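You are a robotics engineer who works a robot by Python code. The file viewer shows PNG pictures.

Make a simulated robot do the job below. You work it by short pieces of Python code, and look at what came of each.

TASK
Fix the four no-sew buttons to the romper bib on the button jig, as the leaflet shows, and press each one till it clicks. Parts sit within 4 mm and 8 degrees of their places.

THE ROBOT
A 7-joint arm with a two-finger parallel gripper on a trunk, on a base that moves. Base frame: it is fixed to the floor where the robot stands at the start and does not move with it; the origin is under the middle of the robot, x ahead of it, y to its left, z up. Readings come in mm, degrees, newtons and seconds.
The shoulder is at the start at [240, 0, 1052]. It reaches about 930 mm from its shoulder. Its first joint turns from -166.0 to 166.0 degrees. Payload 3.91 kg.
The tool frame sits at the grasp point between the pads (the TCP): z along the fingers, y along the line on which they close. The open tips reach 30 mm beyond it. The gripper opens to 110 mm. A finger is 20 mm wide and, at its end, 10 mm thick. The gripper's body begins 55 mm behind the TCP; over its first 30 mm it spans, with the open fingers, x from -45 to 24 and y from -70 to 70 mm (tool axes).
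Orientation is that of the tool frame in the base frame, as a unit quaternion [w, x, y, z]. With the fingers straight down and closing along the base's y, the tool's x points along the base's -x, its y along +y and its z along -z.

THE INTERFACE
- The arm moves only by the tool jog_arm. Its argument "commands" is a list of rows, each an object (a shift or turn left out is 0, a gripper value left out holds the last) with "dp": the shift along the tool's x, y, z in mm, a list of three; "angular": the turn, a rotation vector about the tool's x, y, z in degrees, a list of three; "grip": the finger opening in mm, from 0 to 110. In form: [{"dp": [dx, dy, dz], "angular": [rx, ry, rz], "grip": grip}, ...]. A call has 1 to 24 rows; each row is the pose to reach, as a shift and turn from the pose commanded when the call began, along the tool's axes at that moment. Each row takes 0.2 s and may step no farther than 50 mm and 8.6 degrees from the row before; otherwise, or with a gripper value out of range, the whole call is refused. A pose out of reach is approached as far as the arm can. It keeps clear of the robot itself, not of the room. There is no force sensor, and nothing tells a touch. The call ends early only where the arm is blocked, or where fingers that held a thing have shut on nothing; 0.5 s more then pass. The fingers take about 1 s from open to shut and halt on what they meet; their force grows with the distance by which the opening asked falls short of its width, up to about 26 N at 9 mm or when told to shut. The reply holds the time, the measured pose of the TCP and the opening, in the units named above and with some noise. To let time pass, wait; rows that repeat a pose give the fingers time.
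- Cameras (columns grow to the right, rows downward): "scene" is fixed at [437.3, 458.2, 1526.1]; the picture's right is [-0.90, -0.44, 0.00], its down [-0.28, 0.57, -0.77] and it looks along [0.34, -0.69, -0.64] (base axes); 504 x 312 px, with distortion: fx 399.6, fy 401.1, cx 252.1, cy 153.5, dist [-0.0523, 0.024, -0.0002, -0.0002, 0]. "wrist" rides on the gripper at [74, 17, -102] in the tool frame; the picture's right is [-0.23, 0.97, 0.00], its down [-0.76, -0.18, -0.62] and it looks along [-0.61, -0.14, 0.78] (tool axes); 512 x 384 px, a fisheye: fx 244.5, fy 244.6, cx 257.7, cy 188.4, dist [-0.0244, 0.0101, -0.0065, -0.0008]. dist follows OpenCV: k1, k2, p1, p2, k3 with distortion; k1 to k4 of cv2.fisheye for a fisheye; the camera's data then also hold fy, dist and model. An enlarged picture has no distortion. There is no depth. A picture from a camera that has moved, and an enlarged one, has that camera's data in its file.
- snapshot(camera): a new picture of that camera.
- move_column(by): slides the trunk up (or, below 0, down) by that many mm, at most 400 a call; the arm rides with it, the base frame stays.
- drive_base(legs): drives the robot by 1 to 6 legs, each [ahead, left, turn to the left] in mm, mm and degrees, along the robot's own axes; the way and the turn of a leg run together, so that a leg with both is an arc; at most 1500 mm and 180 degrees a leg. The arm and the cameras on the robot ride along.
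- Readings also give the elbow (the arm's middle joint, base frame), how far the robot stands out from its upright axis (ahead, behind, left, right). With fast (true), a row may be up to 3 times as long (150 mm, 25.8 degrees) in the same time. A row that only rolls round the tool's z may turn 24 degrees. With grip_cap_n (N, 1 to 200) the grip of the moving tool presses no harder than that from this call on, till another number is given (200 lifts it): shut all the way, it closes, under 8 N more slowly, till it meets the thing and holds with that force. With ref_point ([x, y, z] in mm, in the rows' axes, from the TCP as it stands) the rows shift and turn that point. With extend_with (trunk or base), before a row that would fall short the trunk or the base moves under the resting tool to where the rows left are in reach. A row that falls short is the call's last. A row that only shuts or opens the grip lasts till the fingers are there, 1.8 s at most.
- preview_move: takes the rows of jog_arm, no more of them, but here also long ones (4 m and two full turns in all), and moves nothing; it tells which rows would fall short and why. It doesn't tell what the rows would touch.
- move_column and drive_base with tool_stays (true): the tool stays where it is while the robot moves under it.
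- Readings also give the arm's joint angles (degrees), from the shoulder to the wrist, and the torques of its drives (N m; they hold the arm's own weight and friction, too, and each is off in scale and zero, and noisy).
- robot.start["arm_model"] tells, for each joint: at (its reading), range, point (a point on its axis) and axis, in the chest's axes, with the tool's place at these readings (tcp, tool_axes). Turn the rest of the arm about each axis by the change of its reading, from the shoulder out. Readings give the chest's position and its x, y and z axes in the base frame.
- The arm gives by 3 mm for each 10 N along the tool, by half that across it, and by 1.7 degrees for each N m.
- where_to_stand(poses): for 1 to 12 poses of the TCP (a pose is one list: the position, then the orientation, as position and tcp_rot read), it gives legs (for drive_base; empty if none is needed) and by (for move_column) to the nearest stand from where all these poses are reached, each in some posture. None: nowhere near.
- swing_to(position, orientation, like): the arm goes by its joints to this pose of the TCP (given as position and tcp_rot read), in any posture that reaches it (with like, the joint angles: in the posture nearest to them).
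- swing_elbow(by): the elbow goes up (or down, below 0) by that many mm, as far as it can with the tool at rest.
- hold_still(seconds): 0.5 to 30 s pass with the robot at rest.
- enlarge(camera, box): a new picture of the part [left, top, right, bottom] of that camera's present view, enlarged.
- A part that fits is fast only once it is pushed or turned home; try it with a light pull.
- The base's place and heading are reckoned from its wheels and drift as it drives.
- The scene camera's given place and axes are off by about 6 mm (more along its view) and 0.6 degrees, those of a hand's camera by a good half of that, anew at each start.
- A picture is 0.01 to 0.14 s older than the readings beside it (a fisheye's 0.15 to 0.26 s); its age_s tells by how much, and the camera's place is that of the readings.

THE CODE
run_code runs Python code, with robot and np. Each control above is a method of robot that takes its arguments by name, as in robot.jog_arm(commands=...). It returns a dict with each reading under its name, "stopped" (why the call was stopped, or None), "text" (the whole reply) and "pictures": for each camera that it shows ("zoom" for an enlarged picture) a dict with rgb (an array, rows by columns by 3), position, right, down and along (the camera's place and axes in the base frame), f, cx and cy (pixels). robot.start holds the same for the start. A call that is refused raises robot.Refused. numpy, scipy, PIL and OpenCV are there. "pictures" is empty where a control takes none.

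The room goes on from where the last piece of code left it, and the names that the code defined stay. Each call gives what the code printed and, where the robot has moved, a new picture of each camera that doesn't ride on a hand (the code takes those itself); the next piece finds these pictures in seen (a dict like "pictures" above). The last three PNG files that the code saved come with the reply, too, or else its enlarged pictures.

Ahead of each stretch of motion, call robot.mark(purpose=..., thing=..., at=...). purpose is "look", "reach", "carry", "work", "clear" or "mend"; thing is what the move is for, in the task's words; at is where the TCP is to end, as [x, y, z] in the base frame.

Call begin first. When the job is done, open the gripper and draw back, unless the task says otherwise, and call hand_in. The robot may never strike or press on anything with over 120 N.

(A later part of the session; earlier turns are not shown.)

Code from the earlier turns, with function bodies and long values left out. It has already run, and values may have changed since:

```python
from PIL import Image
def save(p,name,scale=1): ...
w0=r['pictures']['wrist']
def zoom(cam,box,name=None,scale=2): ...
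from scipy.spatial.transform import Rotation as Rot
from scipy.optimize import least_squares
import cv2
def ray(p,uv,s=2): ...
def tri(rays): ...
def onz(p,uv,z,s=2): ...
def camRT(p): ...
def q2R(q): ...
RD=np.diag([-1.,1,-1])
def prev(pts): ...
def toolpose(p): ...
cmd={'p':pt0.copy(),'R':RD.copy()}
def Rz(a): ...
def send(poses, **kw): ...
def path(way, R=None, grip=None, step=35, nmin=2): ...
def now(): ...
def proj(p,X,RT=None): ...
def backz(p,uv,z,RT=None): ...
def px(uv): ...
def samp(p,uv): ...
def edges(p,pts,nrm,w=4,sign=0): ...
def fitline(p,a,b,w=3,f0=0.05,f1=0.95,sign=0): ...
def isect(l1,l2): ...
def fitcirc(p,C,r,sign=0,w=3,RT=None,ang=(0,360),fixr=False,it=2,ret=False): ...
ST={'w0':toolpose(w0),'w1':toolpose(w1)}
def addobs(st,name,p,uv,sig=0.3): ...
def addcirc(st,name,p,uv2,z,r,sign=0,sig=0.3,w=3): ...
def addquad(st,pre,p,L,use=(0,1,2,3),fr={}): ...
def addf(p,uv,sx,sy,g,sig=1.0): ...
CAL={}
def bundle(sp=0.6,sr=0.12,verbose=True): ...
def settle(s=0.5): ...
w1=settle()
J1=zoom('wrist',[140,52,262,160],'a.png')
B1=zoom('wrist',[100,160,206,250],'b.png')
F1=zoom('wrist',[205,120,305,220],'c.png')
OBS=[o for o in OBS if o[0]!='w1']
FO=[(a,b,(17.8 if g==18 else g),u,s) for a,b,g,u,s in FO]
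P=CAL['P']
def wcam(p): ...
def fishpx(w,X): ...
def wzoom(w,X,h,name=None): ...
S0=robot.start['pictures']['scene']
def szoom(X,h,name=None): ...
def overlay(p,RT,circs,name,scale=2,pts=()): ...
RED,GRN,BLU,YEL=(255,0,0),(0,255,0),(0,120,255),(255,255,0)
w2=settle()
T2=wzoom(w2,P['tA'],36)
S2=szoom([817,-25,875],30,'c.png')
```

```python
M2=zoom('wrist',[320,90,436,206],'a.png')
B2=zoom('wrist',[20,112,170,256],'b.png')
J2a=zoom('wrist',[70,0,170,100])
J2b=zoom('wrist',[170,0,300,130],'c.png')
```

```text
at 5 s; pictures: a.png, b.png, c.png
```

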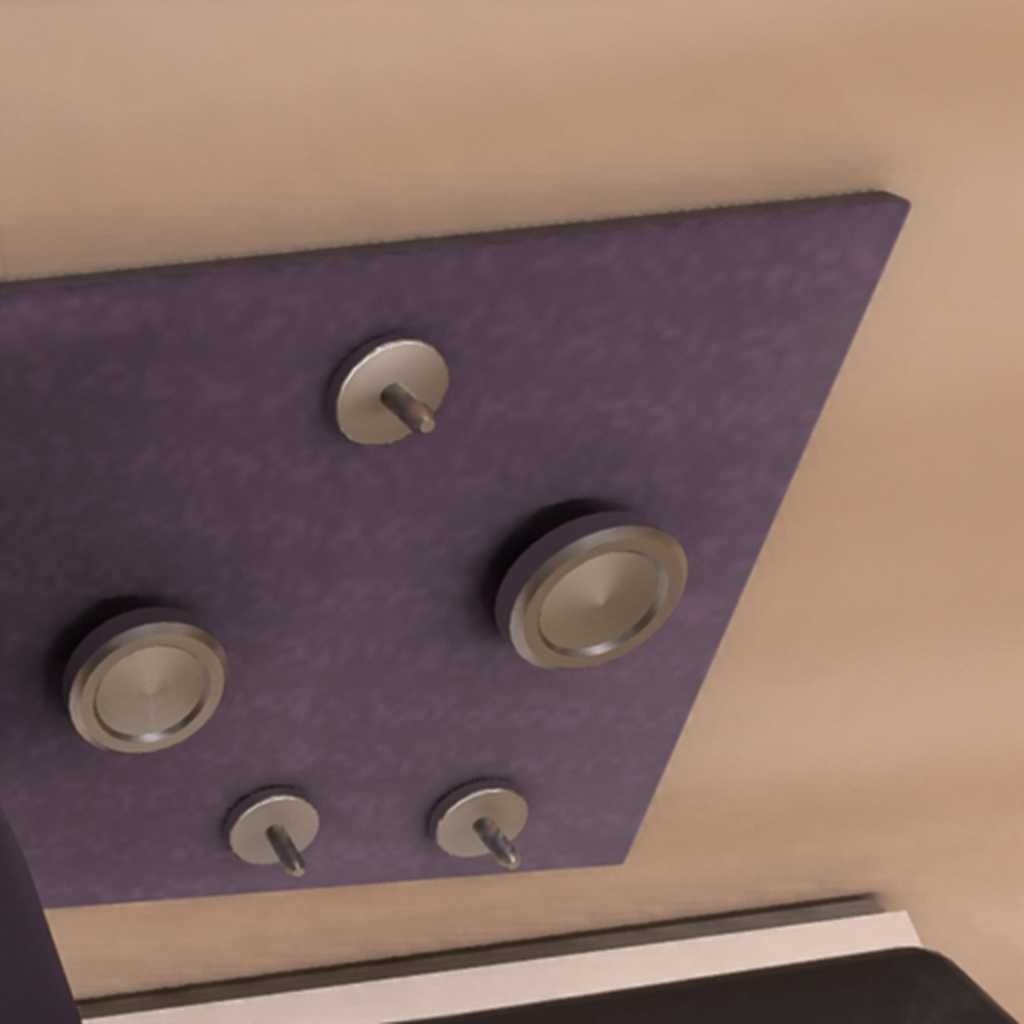

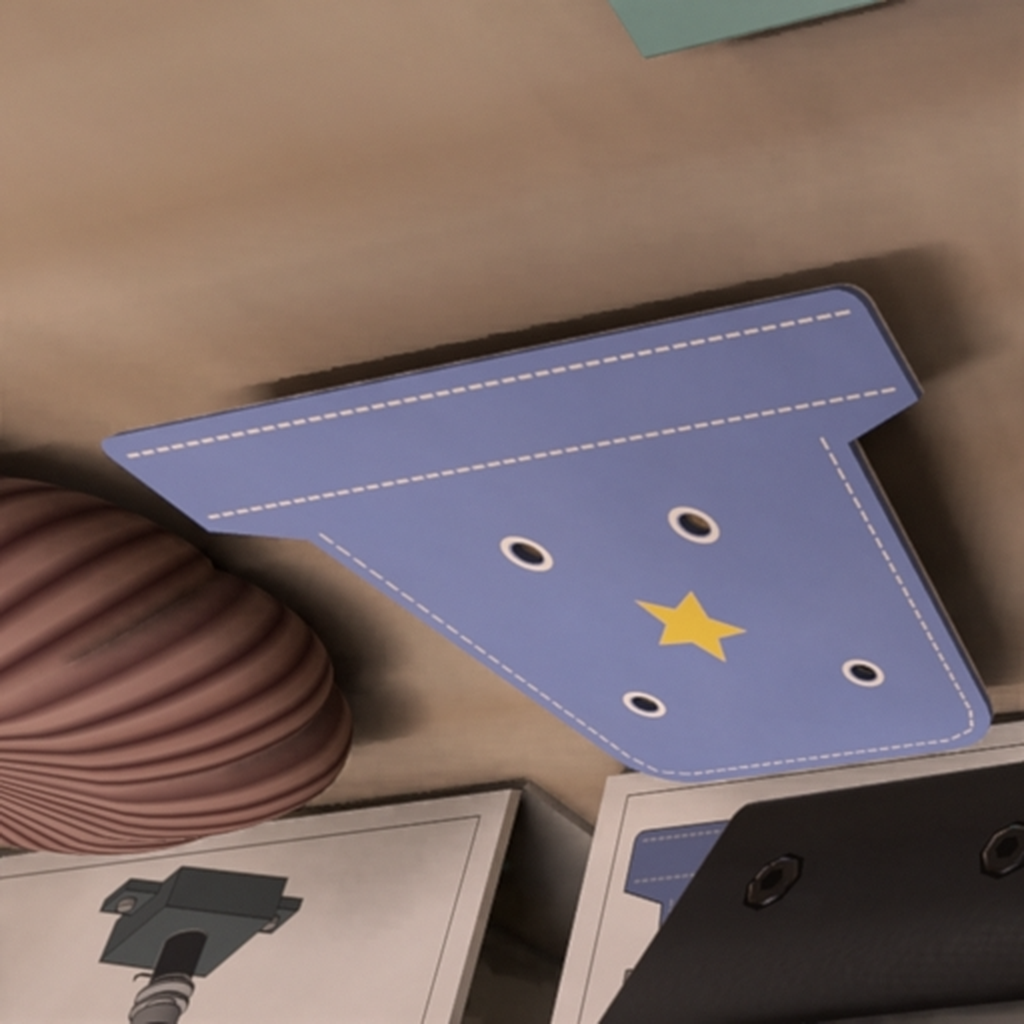

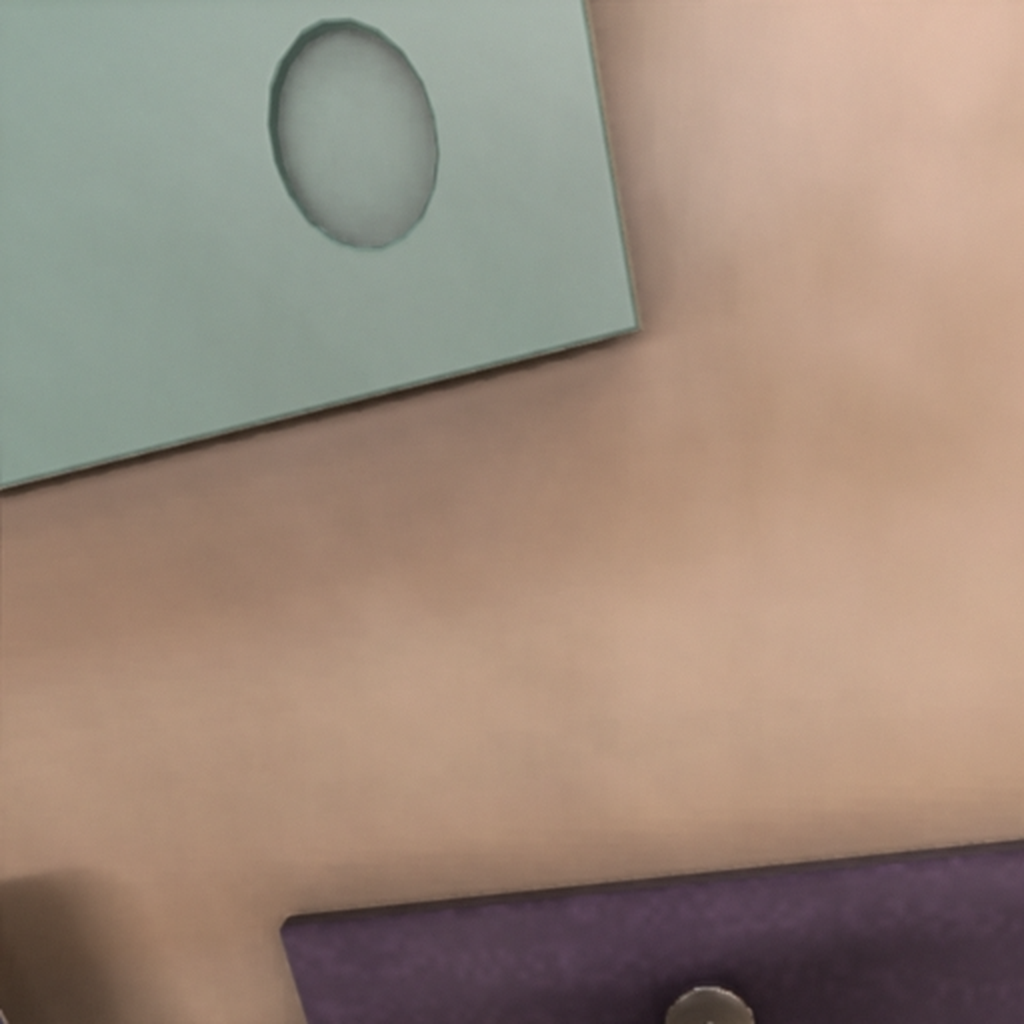

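```python
ST['w2']=(toolpose(w2)[0],np.array([817.4,-25.05,910.2]))
ST['w1']=(toolpose(w1)[0],np.array([700.0,11.08,1029.3]))
ST['w0']=(toolpose(w0)[0],np.array([549.2,86.2,1194.0]))
def addc(st,name,p,uv2,r,sign=0,sig=0.3,w=3):
    RT=wcam(p);C0=CAL['P'][name] if uv2 is None else backz(p,px(uv2),CAL['P'][name][2],RT)
    C,rr,e=fitcirc(p,C0,r,sign,w,RT,it=3)
    print(st,name,C,round(rr,2),round(e,3)); addobs(st,name,p,proj(p,C,RT),sig)
for i,uv in enumerate([(644,704),(526,553),(693,525),(863,673)]): addc('w2','h%d'%(i+1),B2,uv,4.7,-1,w=2)
addc('w2','p4',J2b,(354,138),6.7,1,0.7)
addc('w2','p1',J2a,None,6.7,1,0.5,w=8)
addobs('w2','j4',J2b,px((640,328)),0.8);addobs('w2','j1',B2,px((646,58)),0.5);addobs('w2','m2',J2b,px((279,930)),0.6)
for n,uv in dict(m3=(911,204),m4=(625,864),tB=(392,392),tBtip=(426,425),tC=(274,829),tCtip=(298,872),tD=(482,823),tDtip=(514,863),c3=(148,689),c4=(599,599)).items(): addobs('w2',n,M2,px(uv),0.7)
addobs('w2','tA',T2,px((525,580)),1.2);addobs('w2','tAtip',T2,px((528,660)),1.2)
bundle(sp=0.5,sr=0.12);P=CAL['P']
print([np.linalg.norm(P[a]-P[b]) for a,b in (('p1','p4'),('p2','p3'),('h1','h4'),('h2','h3'),('j1','j4'),('j1','j2'))])
def tool_from_cam(RT):
    R=RT[0]@CAL['Rm'].T;return R,RT[1]-R@CAL['tm']
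Rt,tt=tool_from_cam(CAL['c']['w2']);print(tt,Rot.from_matrix(Rt@RD.T).as_rotvec(degrees=True))
pts=[(tt+Rt@np.array([sx*9.73,sy*(8.9+0.95),30]),GRN) for sx in(1,-1) for sy in (1,-1)]
overlay(S2,CAL['c']['s'],[(P['tA'],6,RED),(P['tA']-[0,0,2],6,BLU),(P['c2'],9.5,RED)],'a.png',pts=pts+[(P['tAtip'],YEL)])
```

```text
w2 h1 [ 860.43 -216.96  874.46] 4.81 0.108
w2 h2 [ 812.64 -205.17  874.46] 4.77 0.048
w2 h3 [ 814.23 -164.94  874.46] 4.76 0.027
w2 h4 [ 862.86 -156.67  874.46] 4.8 0.06
w2 p4 [726.6  -35.28 869.82] 6.78 0.025
w2 p1 [724.17 -95.43 869.82] 6.69 0.022
mount [ 0.4  -5.56  3.23  0.29 -0.04 -0.04] sd [0.3  0.27 0.37 0.11 0.09 0.05] scene [ 0.13  1.96  5.04  0.09  0.25 -0.01] fing [ 0.03  0.46 -0.01] cost 22.421456450389098
w0 [-0.22  0.18 -0.18  0.06 -0.05  0.05] tool [ 548.98   86.38 1193.82]
w1 [ 0.37 -0.27  0.05 -0.05  0.1  -0.03] tool [ 700.37   10.81 1029.35]
w2 [-0.14  0.08  0.1   0.01 -0.    0.  ] tool [817.26 -24.97 910.3 ]
c1 [858.49 -58.93 863.68] [0.74 0.59 0.76]
c2 [846.14 -12.36 863.68] [0.7  0.48 0.76]
c3 [848.11  27.33 863.68] [0.65 0.44 0.76]
c4 [847.45  78.47 863.69] [0.66 0.47 0.76]
h1 [ 858.52 -216.26  874.8 ] [0.74 0.76 0.77]
h2 [ 810.94 -204.4   874.8 ] [0.65 0.72 0.77]
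h3 [ 812.53 -164.37  874.8 ] [0.62 0.62 0.76]
h4 [ 860.86 -156.23  874.8 ] [0.71 0.62 0.77]
j1 [ 738.16 -115.92  869.78] [0.5  0.49 0.68]
j2 [ 654.41 -112.62  869.78] [0.44 0.5  0.68]
j3 [658.38 -12.89 869.78] [0.41 0.39 0.68]
j3b [658.4  -12.91 849.96] [0.47 0.46 0.9 ]
j4 [742.08 -16.18 869.78] [0.48 0.39 0.68]
j4b [742.4  -16.25 849.96] [0.64 0.53 0.9 ]
m1 [876.75 -85.78 854.53] [0.78 0.64 0.75]
m2 [788.62 -74.66 854.53] [0.55 0.49 0.75]
m3 [812.04 107.14 854.53] [0.6  0.48 0.75]
m4 [900.35  95.92 854.53] [0.78 0.51 0.75]
p1 [722.97 -95.45 869.79] [0.47 0.46 0.68]
p2 [675.45 -83.54 869.78] [0.43 0.45 0.68]
p3 [677.01 -43.53 869.78] [0.42 0.4  0.68]
p4 [725.39 -35.49 869.78] [0.46 0.39 0.68]
tA [812.72 -25.07 857.54] [0.57 0.43 0.76]
tAtip [812.6  -25.12 866.72] [0.56 0.42 0.75]
tB [819.28  55.42 857.54] [0.6  0.44 0.76]
tBtip [819.22  55.1  866.72] [0.59 0.43 0.75]
tC [879.79  45.71 857.54] [0.72 0.47 0.76]
tCtip [879.76  45.57 866.72] [0.72 0.46 0.75]
tD [885.2   73.35 857.54] [0.74 0.49 0.76]
tDtip [884.77  73.14 866.72] [0.73 0.49 0.75]
big []
fing res [ 0.38  0.59 -0.56 -0.28 -0.56 -0.06  0.48  0.55  0.3  -0.18 -0.03 -0.82]
[np.float64(60.01250219797048), np.float64(40.03982126072935), np.float64(60.076968910816056), np.float64(40.06328655198819), np.float64(99.82377249158864), np.float64(83.8106954424688)]
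[817.26 -24.97 910.3 ] [ 0.3  -0.2   0.05]
at 5 s; pictures: a.png
```

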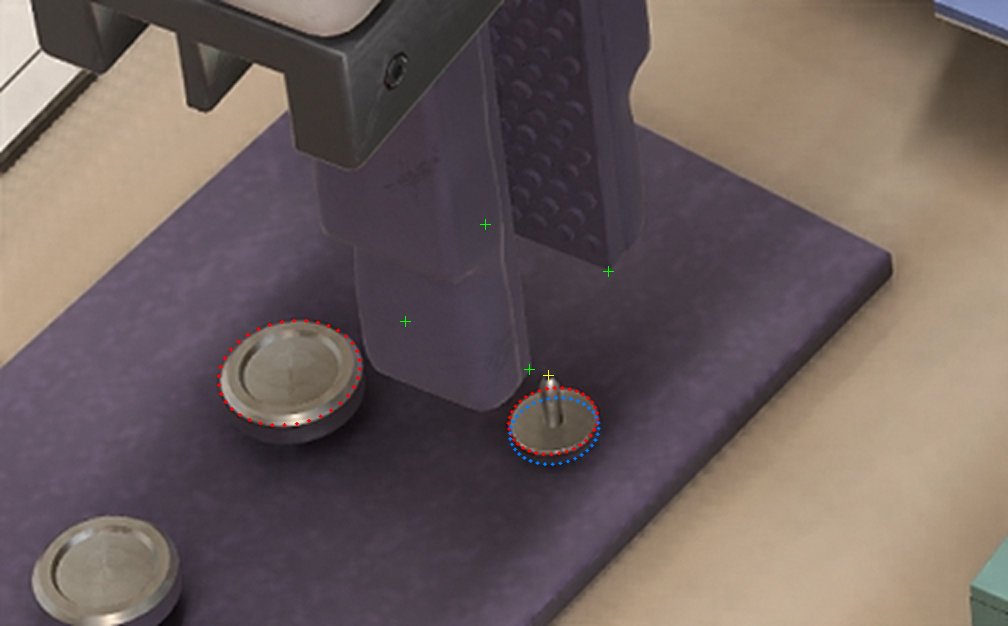

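```python
r=send(path([[817.5,-25.1,889.2]],step=12))
w3=settle()
GB=[228,110,300,182]
T3=zoom('wrist',GB)
def cmdcam(R=None,p=None):
    R=cmd['R'] if R is None else R;p=cmd['p'] if p is None else p
    return R@CAL['Rm'],p+R@CAL['tm']
RT=cmdcam(toolpose(w3)[0],cmd['p']+[0.26,0.03,0.3])
C,rr,e=fitcirc(T3,P['tA'],6,-1,14,RT,it=3);print(C,rr,e)
overlay(T3,RT,[(P['tA'],6,RED),(C,rr,GRN)],'b.png')
S3=szoom([817,-25,865],24,'c.png')
```

```text
t 5.7 stopped None cmd [817.5 -25.1 889.2] read [817.3, -25.5, 888.7] grip 17.8 q [45.2, 94.1, -88.4, 84.9, -86.0, 91.6, -140.0] tau [1.0, 18.07, 8.84, -0.86, -0.11, -0.09, 0.06]
t 6.2 read [817.2, -25.5, 888.7] [0.002, -0.001, 1.0, 0.002] grip 17.8 tau [0.85, 18.73, 8.71, -0.56, 0.0, -0.02, 0.03]
tool [817.56 -25.06 889.8 ] err [0.06 0.04 0.6 ] rot err [ 0.24 -0.15  0.09] age 0.228
[813.5  -25.31 857.54] 5.974802978360411 0.029237981318336992
at 6 s; pictures: scene, b.png, c.png
```

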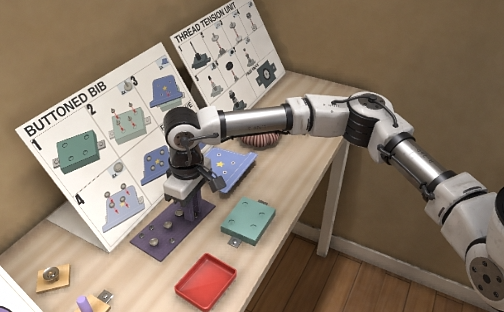

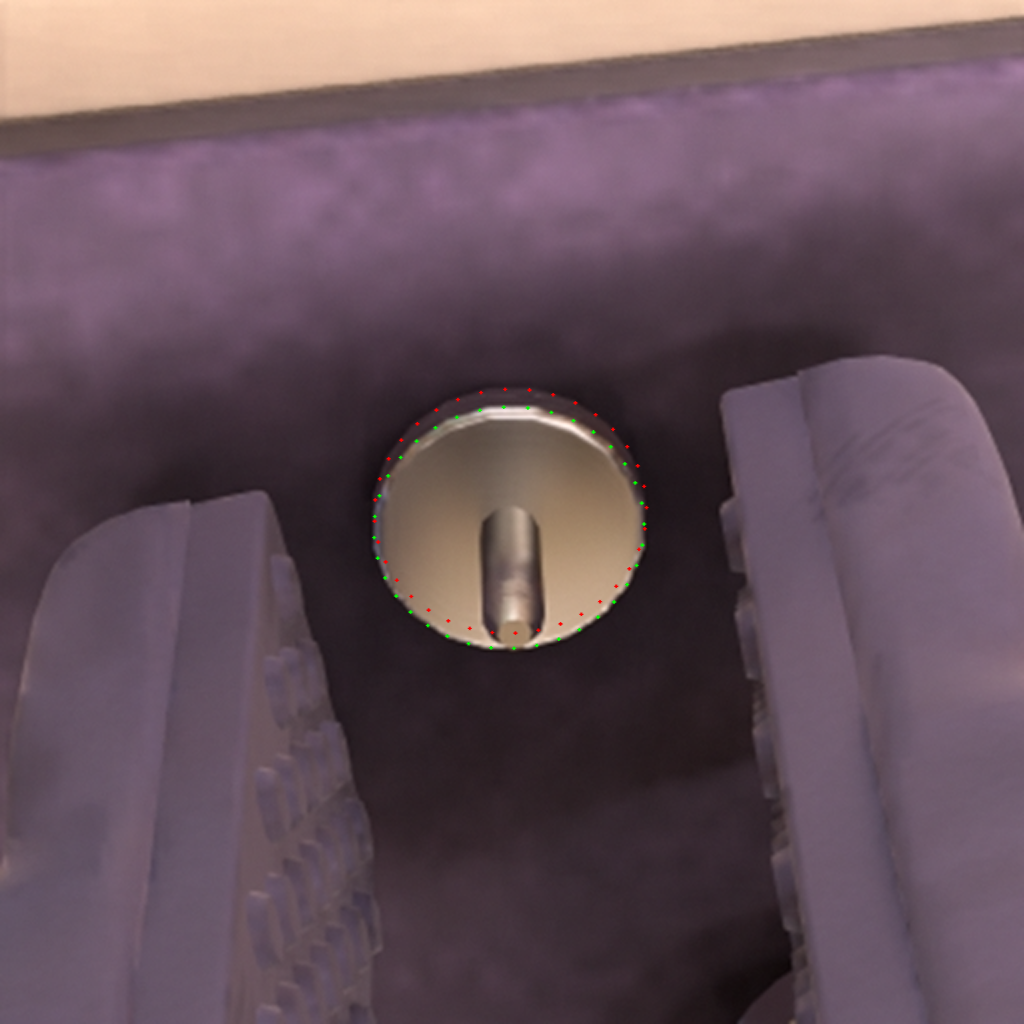

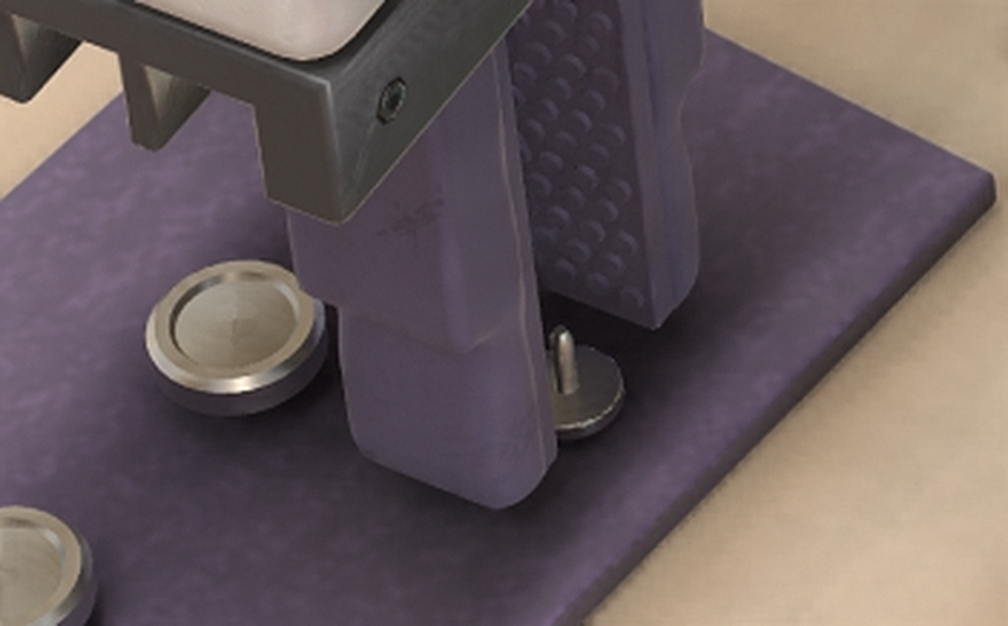

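```python
LM={'p':(6.7,1),'h':(4.72,-1),'t':(5.97,-1)}
def locate(w,circs,lines=(),prior=None,verbose=True):
    """refine tool pose from landmarks. lines: (A,B,f0,f1) 3D segments"""
    R0,t0=toolpose(w); t0=(t0+2*cmd['p'])/3 if prior is None else np.array(prior,float)
    zs=[]
    for n in circs:
        r0,sg=LM[n[0]];u=fishpx(w,P[n])
        if not(12<u[0]<500 and 14<u[1]<370): continue
        zs.append(('c',n,wzoom(w,P[n],36),r0,sg))
    for A,B,f0,f1 in lines:
        a=P[A]+f0*(P[B]-P[A]);b=P[A]+f1*(P[B]-P[A]);ua,ub=fishpx(w,a),fishpx(w,b)
        if min(ua[1],ub[1])<3 or min(ua[0],ub[0])<3 or max(ua[0],ub[0])>508: continue
        zs.append(('l',A+B,wzoom(w,(a+b)/2,max(36,np.abs(ua-ub).max()/2+8)),a,b))
    x=np.zeros(6)
    def cam(x): return cmdcam(Rot.from_rotvec(np.radians(x[3:])).as_matrix()@R0,t0+x[:3])
    for it,wm in enumerate((1.1,0.4,0.25)):
        RT=cam(x);ob=[]
        for kind,n,z,a,b in zs:
            if kind=='c':
                s=z['f']/((P[n]-RT[1])@RT[0])[2]
                C,rr,e=fitcirc(z,P[n],a,b,max(2,wm*s),RT,it=2);ob.append((kind,n,z,proj(z,C,RT),s,(rr,e)))
            else:
                s=z['f']/(((a+b)/2-RT[1])@RT[0])[2]
                l=fitline(z,proj(z,a,RT),proj(z,b,RT),max(2,wm*s),0,1);ob.append((kind,n,z,l/np.hypot(l[0],l[1]),s,(a,b)))
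        def f(x):
            RT=cam(x);res=[]
            for kind,n,z,m,s,ex in ob:
                if kind=='c': res+=list((proj(z,P[n],RT)-m)/s/0.06)
                else: res+=[(m@np.r_[proj(z,q,RT),1])/s/0.1 for q in ex]
            return np.r_[res,x[:3]/0.8,x[3:]/0.08]
        o=least_squares(f,x,loss='soft_l1',f_scale=2);x=o.x
    R=Rot.from_rotvec(np.radians(x[3:])).as_matrix()@R0;t=t0+x[:3]
    if verbose: print('res mm',[(q[1],(o.fun[2*i:2*i+2]*(0.06 if q[0]=='c' else 0.1)).round(2).tolist())+((round(float(q[5][0]),2),) if q[0]=='c' else ()) for i,q in enumerate(ob)])
    print('located',t,'minus cmd',t-cmd['p'],'rot',Rot.from_matrix(R@cmd['R'].T).as_rotvec(degrees=True))
    return R,t
R3,t3=locate(w3,['tA','tB','tC','h2','h3','p1'],[('j1','j4',0.05,0.5)])
offA=R3.T@(P['tA']-t3);print('tack in tool',offA)
def grip(g,**kw): return send([(cmd['p'],cmd['R'],g)],**kw)
if 30.7<offA[2]<33 and abs(offA[1])<1:
    r=grip(0,grip_cap_n=12)
    w4=settle()
    T4=zoom('wrist',GB)
    TOOL=(CAL['Rm'],CAL['tm'])
    overlay(T4,TOOL,[(offA,6,RED)],'b.png')
    S4=szoom([817,-25,865],24,'c.png')
```

```text
res mm [('tA', [-0.02, 0.07], 5.96), ('tB', [0.08, -0.02], 5.83), ('tC', [-0.04, -0.02], 5.88), ('h2', [0.01, -0.01], 4.7), ('h3', [-0.03, -0.0], 4.7), ('p1', [0.04, 0.1], 6.67), ('j1j4', [-0.15, -0.19])]
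located [816.99 -24.85 889.28] minus cmd [-0.51  0.25  0.08] rot [ 0.28 -0.18  0.03]
tack in tool [ 4.37 -0.38 31.73]
t 7.5 stopped None cmd [817.5 -25.1 889.2] read [817.2, -25.5, 888.7] grip 1.8 q [45.2, 94.1, -88.4, 85.0, -86.0, 91.7, -140.0] tau [0.53, 18.61, 8.98, -1.29, 0.01, -0.08, 0.06]
t 8.0 read [817.2, -25.5, 888.7] [0.002, -0.001, 1.0, 0.002] grip 1.8 tau [0.8, 18.22, 8.54, -1.14, -0.08, -0.05, 0.02]
tool [817.57 -25.06 889.8 ] err [0.07 0.04 0.6 ] rot err [ 0.24 -0.15  0.09] age 0.227
at 8 s; pictures: scene, b.png, c.png
```

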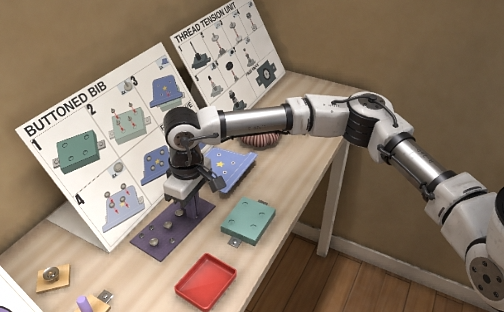

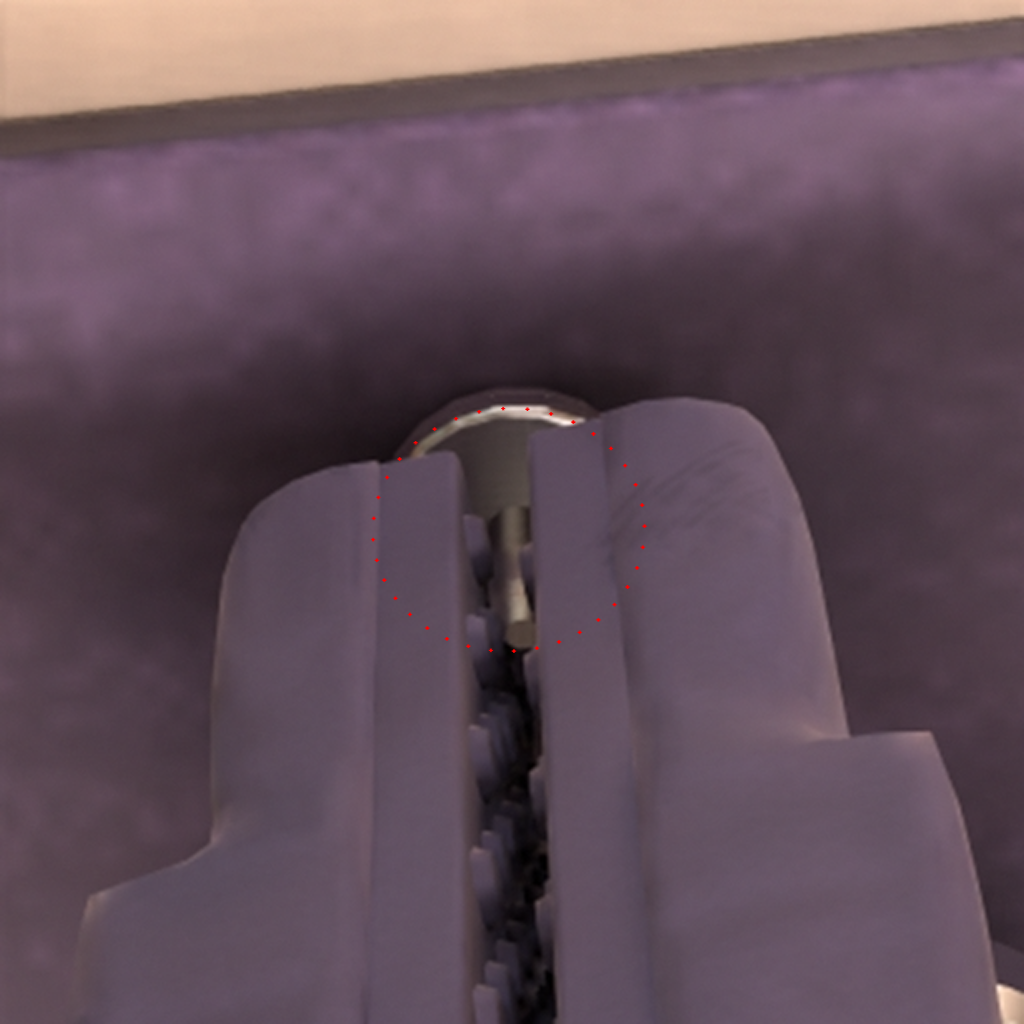

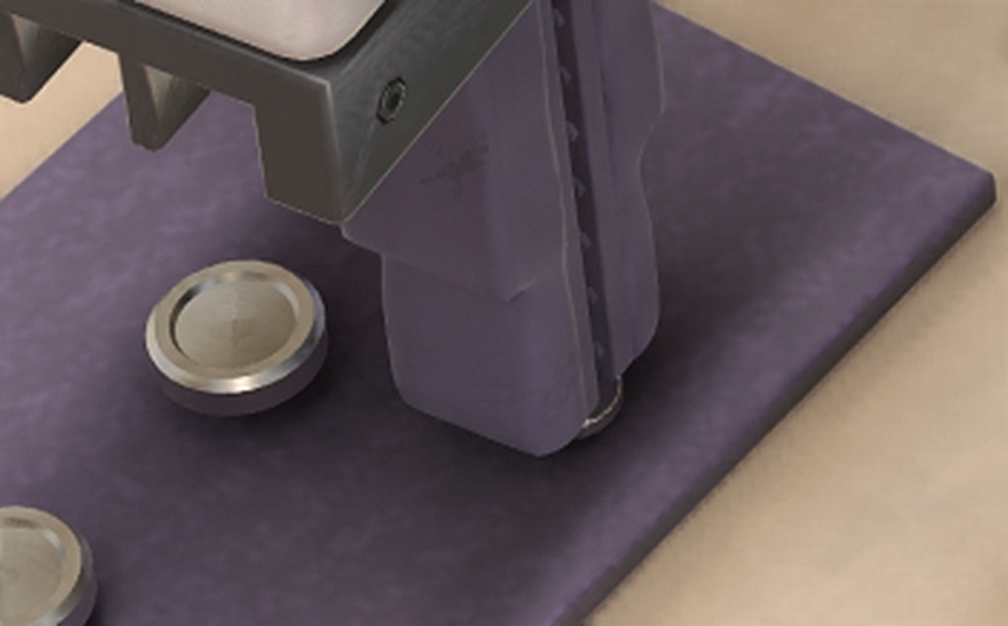

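```python
off=np.array([4.45,-0.1,31.73])
def over(n,ztop,off): return np.r_[P[n][:2],ztop]-RD@off
tg=over('p2',875.3,off)
robot.mark(purpose='carry',thing='first button tack',at=[float(v) for v in over('p2',869.8,off)])
c0=cmd['p']
r=send(path([c0+[0,0,50],c0+[-20,-10,55],tg+[0,0,35],tg],step=40))
w5=settle();save(w5,'a.png',2)
R5,t5=locate(w5,['p3','p4','h3','h2'],[('j2','j3',0.05,0.45),('j2','j3',0.55,0.95),('j2','j1',0.05,0.5),('j3','j4',0.1,0.6),('j1','j4',0.65,0.95)])
T5=zoom('wrist',GB)
print('tack at',t5+R5@off,'pocket',P['p2'])
overlay(T5,cmdcam(R5,t5),[(t5+R5@off,6,RED),(P['p2'],6.7,GRN)],'b.png')
S5=szoom([680,-65,872],24)
overlay(S5,CAL['c']['s'],[(t5+R5@off,6,RED),(P['p2'],6.7,GRN),(P['p3']-[0,0,2.5],6.7,YEL)],'c.png')
```

```text
t 10.1 stopped None cmd [679.9  -83.44 907.03] read [680.6, -82.6, 906.8] grip 1.8 q [68.0, 95.3, -84.5, 113.8, -82.9, 92.9, -133.8] tau [0.42, 15.04, 8.74, -1.87, -0.06, 0.0, 0.06]
t 10.6 read [680.6, -82.7, 906.5] [-0.001, 0.0, 1.0, 0.0] grip 1.8 tau [0.69, 14.19, 8.89, -1.54, -0.02, -0.01, 0.01]
tool [681.49 -84.32 906.66] err [ 1.58 -0.88 -0.37] rot err [0.04 0.16 0.01] age 0.24
res mm [('p3', [0.02, -0.02], 6.67), ('p4', [-0.04, 0.05], 6.62), ('h3', [-0.02, 0.01], 4.69), ('h2', [0.07, 0.0], 5.04), ('j2j3', [-0.1, -0.03]), ('j2j3', [-0.05, 0.01]), ('j2j1', [-0.02, 0.04]), ('j3j4', [0.01, 0.04]), ('j1j4', [0.03, 0.03])]
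located [680.39 -83.68 906.42] minus cmd [ 0.48 -0.24 -0.61] rot [0.09 0.11 0.15]
tack at [675.88 -83.74 874.7 ] pocket [675.45 -83.54 869.78]
at 11 s; pictures: scene, a.png, b.png, c.png
```

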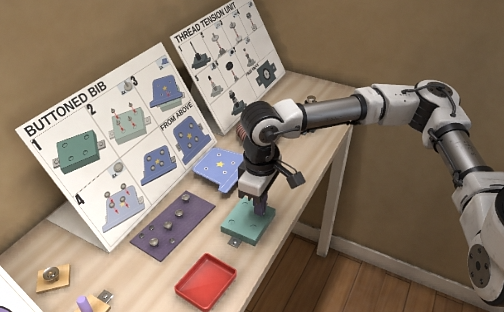

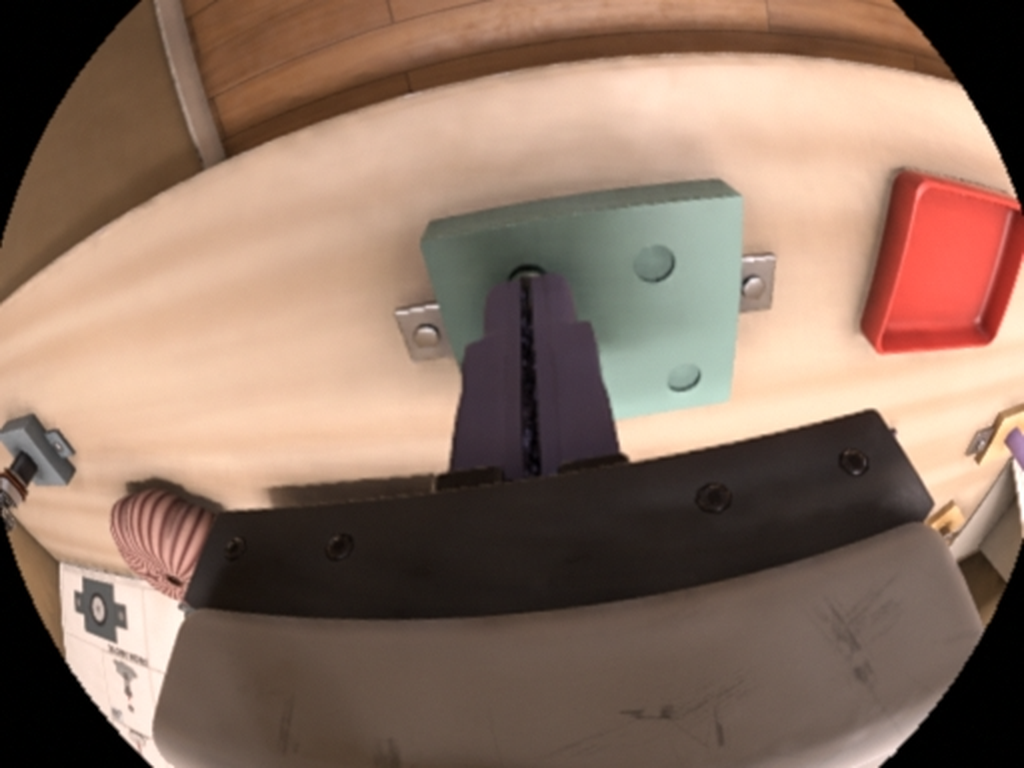

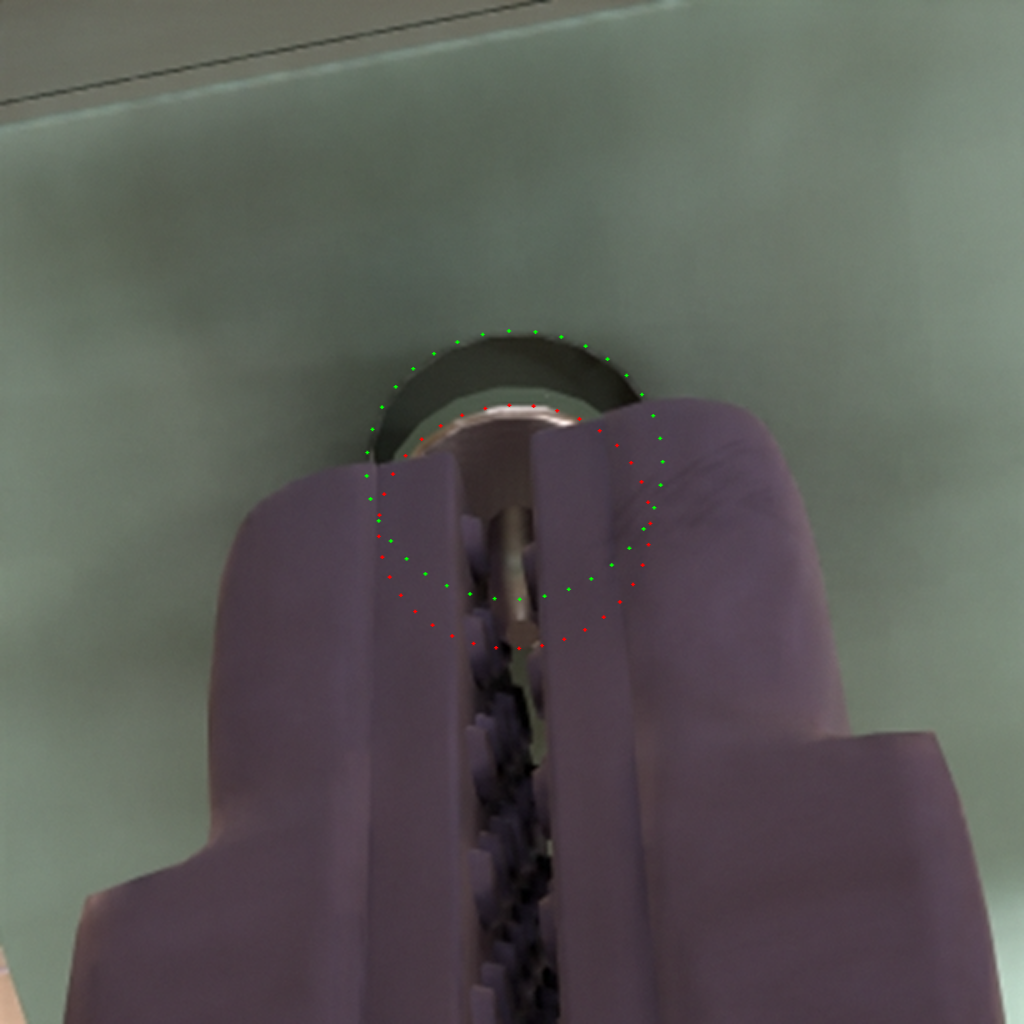

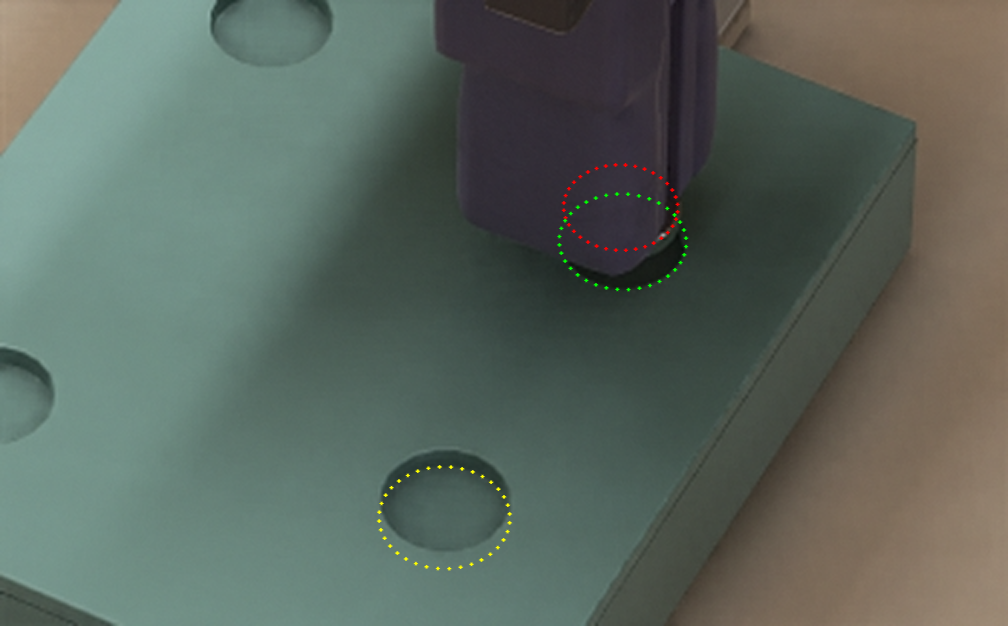

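```python
L_p2=(['p3','p4'],[('j2','j3',0.05,0.45),('j2','j3',0.55,0.95),('j2','j1',0.05,0.5),('j3','j4',0.05,0.3),('j3','j4',0.65,0.95),('j1','j4',0.65,0.95)])
R5,t5=locate(w5,*L_p2)
d=np.r_[P['p2'][:2],869.9]-(t5+R5@off);print('move',d)
r=send(path([cmd['p']+[d[0],d[1],d[2]*0.3],cmd['p']+d],step=3))
w6=settle()
R6,t6=locate(w6,*L_p2);print('tack at',t6+R6@off,'pocket',P['p2'])
T6=zoom('wrist',GB)
overlay(T6,cmdcam(R6,t6),[(t6+R6@off,6,RED),(P['p2'],6.7,GRN)],'b.png')
```

```text
res mm [('p3', [-0.01, -0.01], 6.68), ('p4', [-0.0, 0.02], 6.63), ('j2j3', [-0.02, 0.02]), ('j2j3', [-0.01, -0.01]), ('j2j1', [-0.03, -0.01]), ('j3j4', [0.1, -0.0]), ('j3j4', [-0.02, -0.07]), ('j1j4', [0.01, -0.0])]
located [680.28 -83.64 906.53] minus cmd [ 0.38 -0.2  -0.5 ] rot [0.05 0.11 0.06]
move [-0.32  0.18 -4.91]
t 11.4 stopped None cmd [679.58 -83.25 902.12] read [680.1, -83.5, 901.7] grip 1.8 q [68.1, 95.0, -85.0, 114.2, -83.4, 92.5, -133.6] tau [1.21, 13.98, 8.52, -0.78, 0.26, 0.31, 0.09]
t 11.9 read [680.2, -83.5, 901.7] [-0.001, 0.0, 1.0, 0.0] grip 1.8 tau [0.83, 14.68, 8.3, -1.76, 0.1, 0.04, 0.08]
tool [679.22 -84.15 902.56] err [-0.36 -0.9   0.44] rot err [0.01 0.09 0.03] age 0.243
res mm [('p3', [-0.01, -0.03], 6.66), ('p4', [-0.01, -0.0], 6.62), ('j2j3', [0.0, 0.02]), ('j2j3', [0.0, 0.01]), ('j2j1', [-0.02, -0.02]), ('j3j4', [0.06, -0.04]), ('j3j4', [-0.0, -0.05]), ('j1j4', [0.02, 0.02])]
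located [679.51 -83.13 901.77] minus cmd [-0.07  0.13 -0.36] rot [0.02 0.06 0.06]
tack at [675.03 -83.22 870.04] pocket [675.45 -83.54 869.78]
at 12 s; pictures: scene, b.png
```

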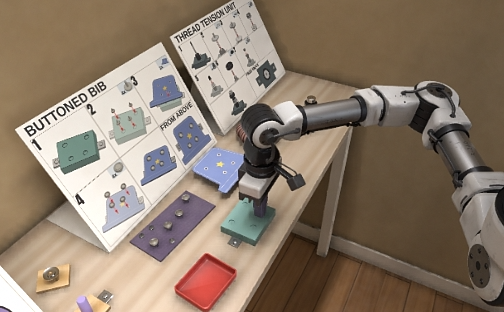

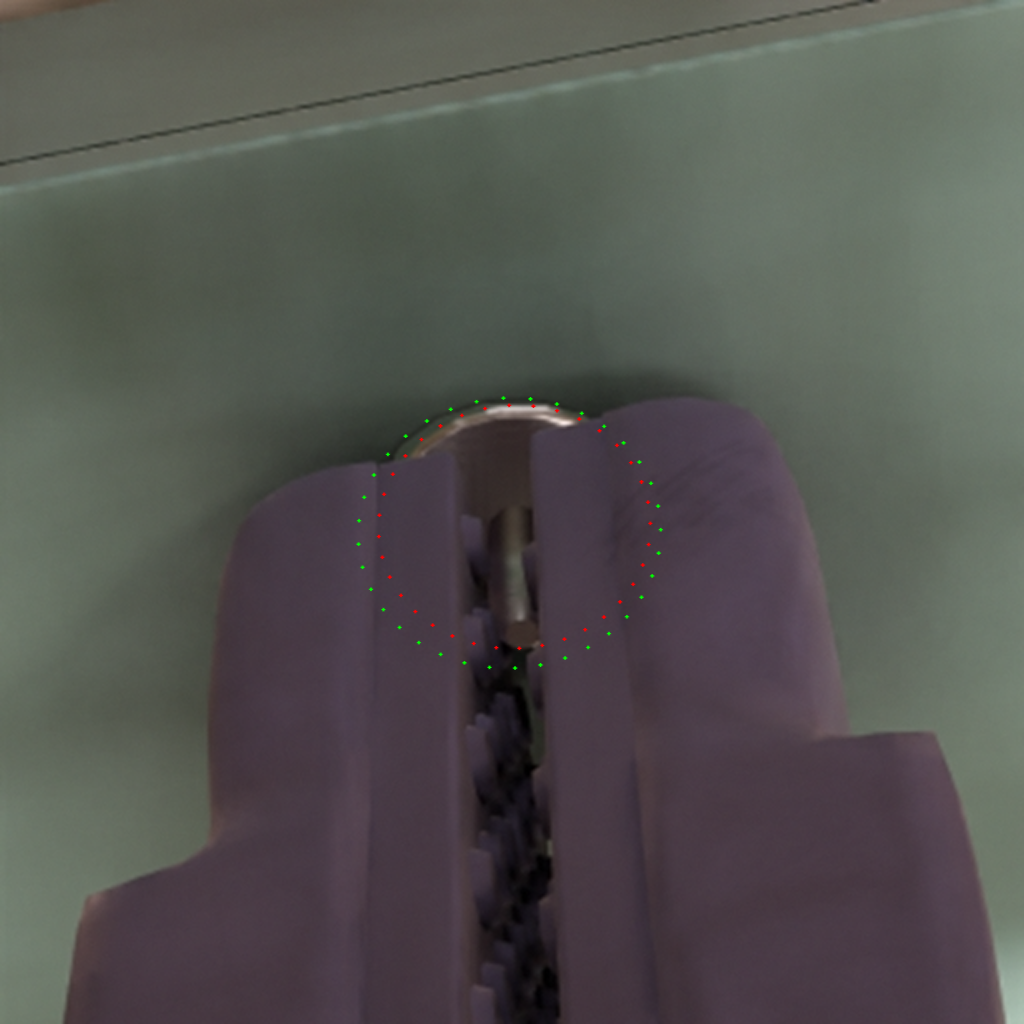

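```python
robot.mark(purpose='clear',thing='first button tack',at=[float(v) for v in cmd['p']])
r=grip(18)
T7=zoom('wrist',GB,'a.png')
def tackgrasp(n): return np.r_[P[n][0]+5.2,P[n][1]-0.1,889.2]
tg=tackgrasp('tB')
robot.mark(purpose='reach',thing='second button tack',at=[float(v) for v in tg])
c0=cmd['p']
ps=path([c0+[0,0,50],c0+[10,10,45],tg+[0,0,55],tg+[0,0,55],tg],step=36)
print(np.array([q[0] for q in ps]))
r=send(ps)
w=settle();save(w,'b.png',2)
S=szoom([690,-70,872],24,'c.png')
```

```text
t 12.6 stopped None cmd [679.58 -83.25 902.12] read [680.2, -83.5, 901.7] grip 18.0 q [68.1, 95.0, -85.1, 114.1, -83.4, 92.6, -133.7] tau [0.8, 14.63, 8.8, -1.87, -0.02, -0.06, 0.04]
[[679.66 -83.17 908.1 ]
 [682.17 -80.74 923.99]
 [696.26 -67.19 937.67]
 [717.81 -46.55 942.58]
 [742.2  -23.22 943.68]
 [767.43   0.89 942.44]
 [791.7   24.05 938.64]
 [812.61  44.   929.95]
 [823.36  54.26 911.48]
 [824.46  55.31 895.18]
 [824.48  55.32 889.2 ]]
t 15.3 stopped None cmd [824.48  55.32 889.2 ] read [823.4, 55.0, 888.4] grip 18.0 q [35.8, 95.1, -89.7, 82.2, -85.0, 91.1, -133.6] tau [0.95, 18.69, 8.54, -0.92, -0.11, -0.14, 0.09]
t 15.8 read [823.4, 55.0, 888.3] [-0.001, 0.0, 1.0, 0.0] grip 18.0 tau [0.64, 19.13, 8.72, -1.25, -0.01, -0.06, 0.02]
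tool [824.81  54.73 888.74] err [ 0.33 -0.59 -0.46] rot err [-0.04  0.12  0.16] age 0.253
at 16 s; pictures: scene, a.png, b.png, c.png
```

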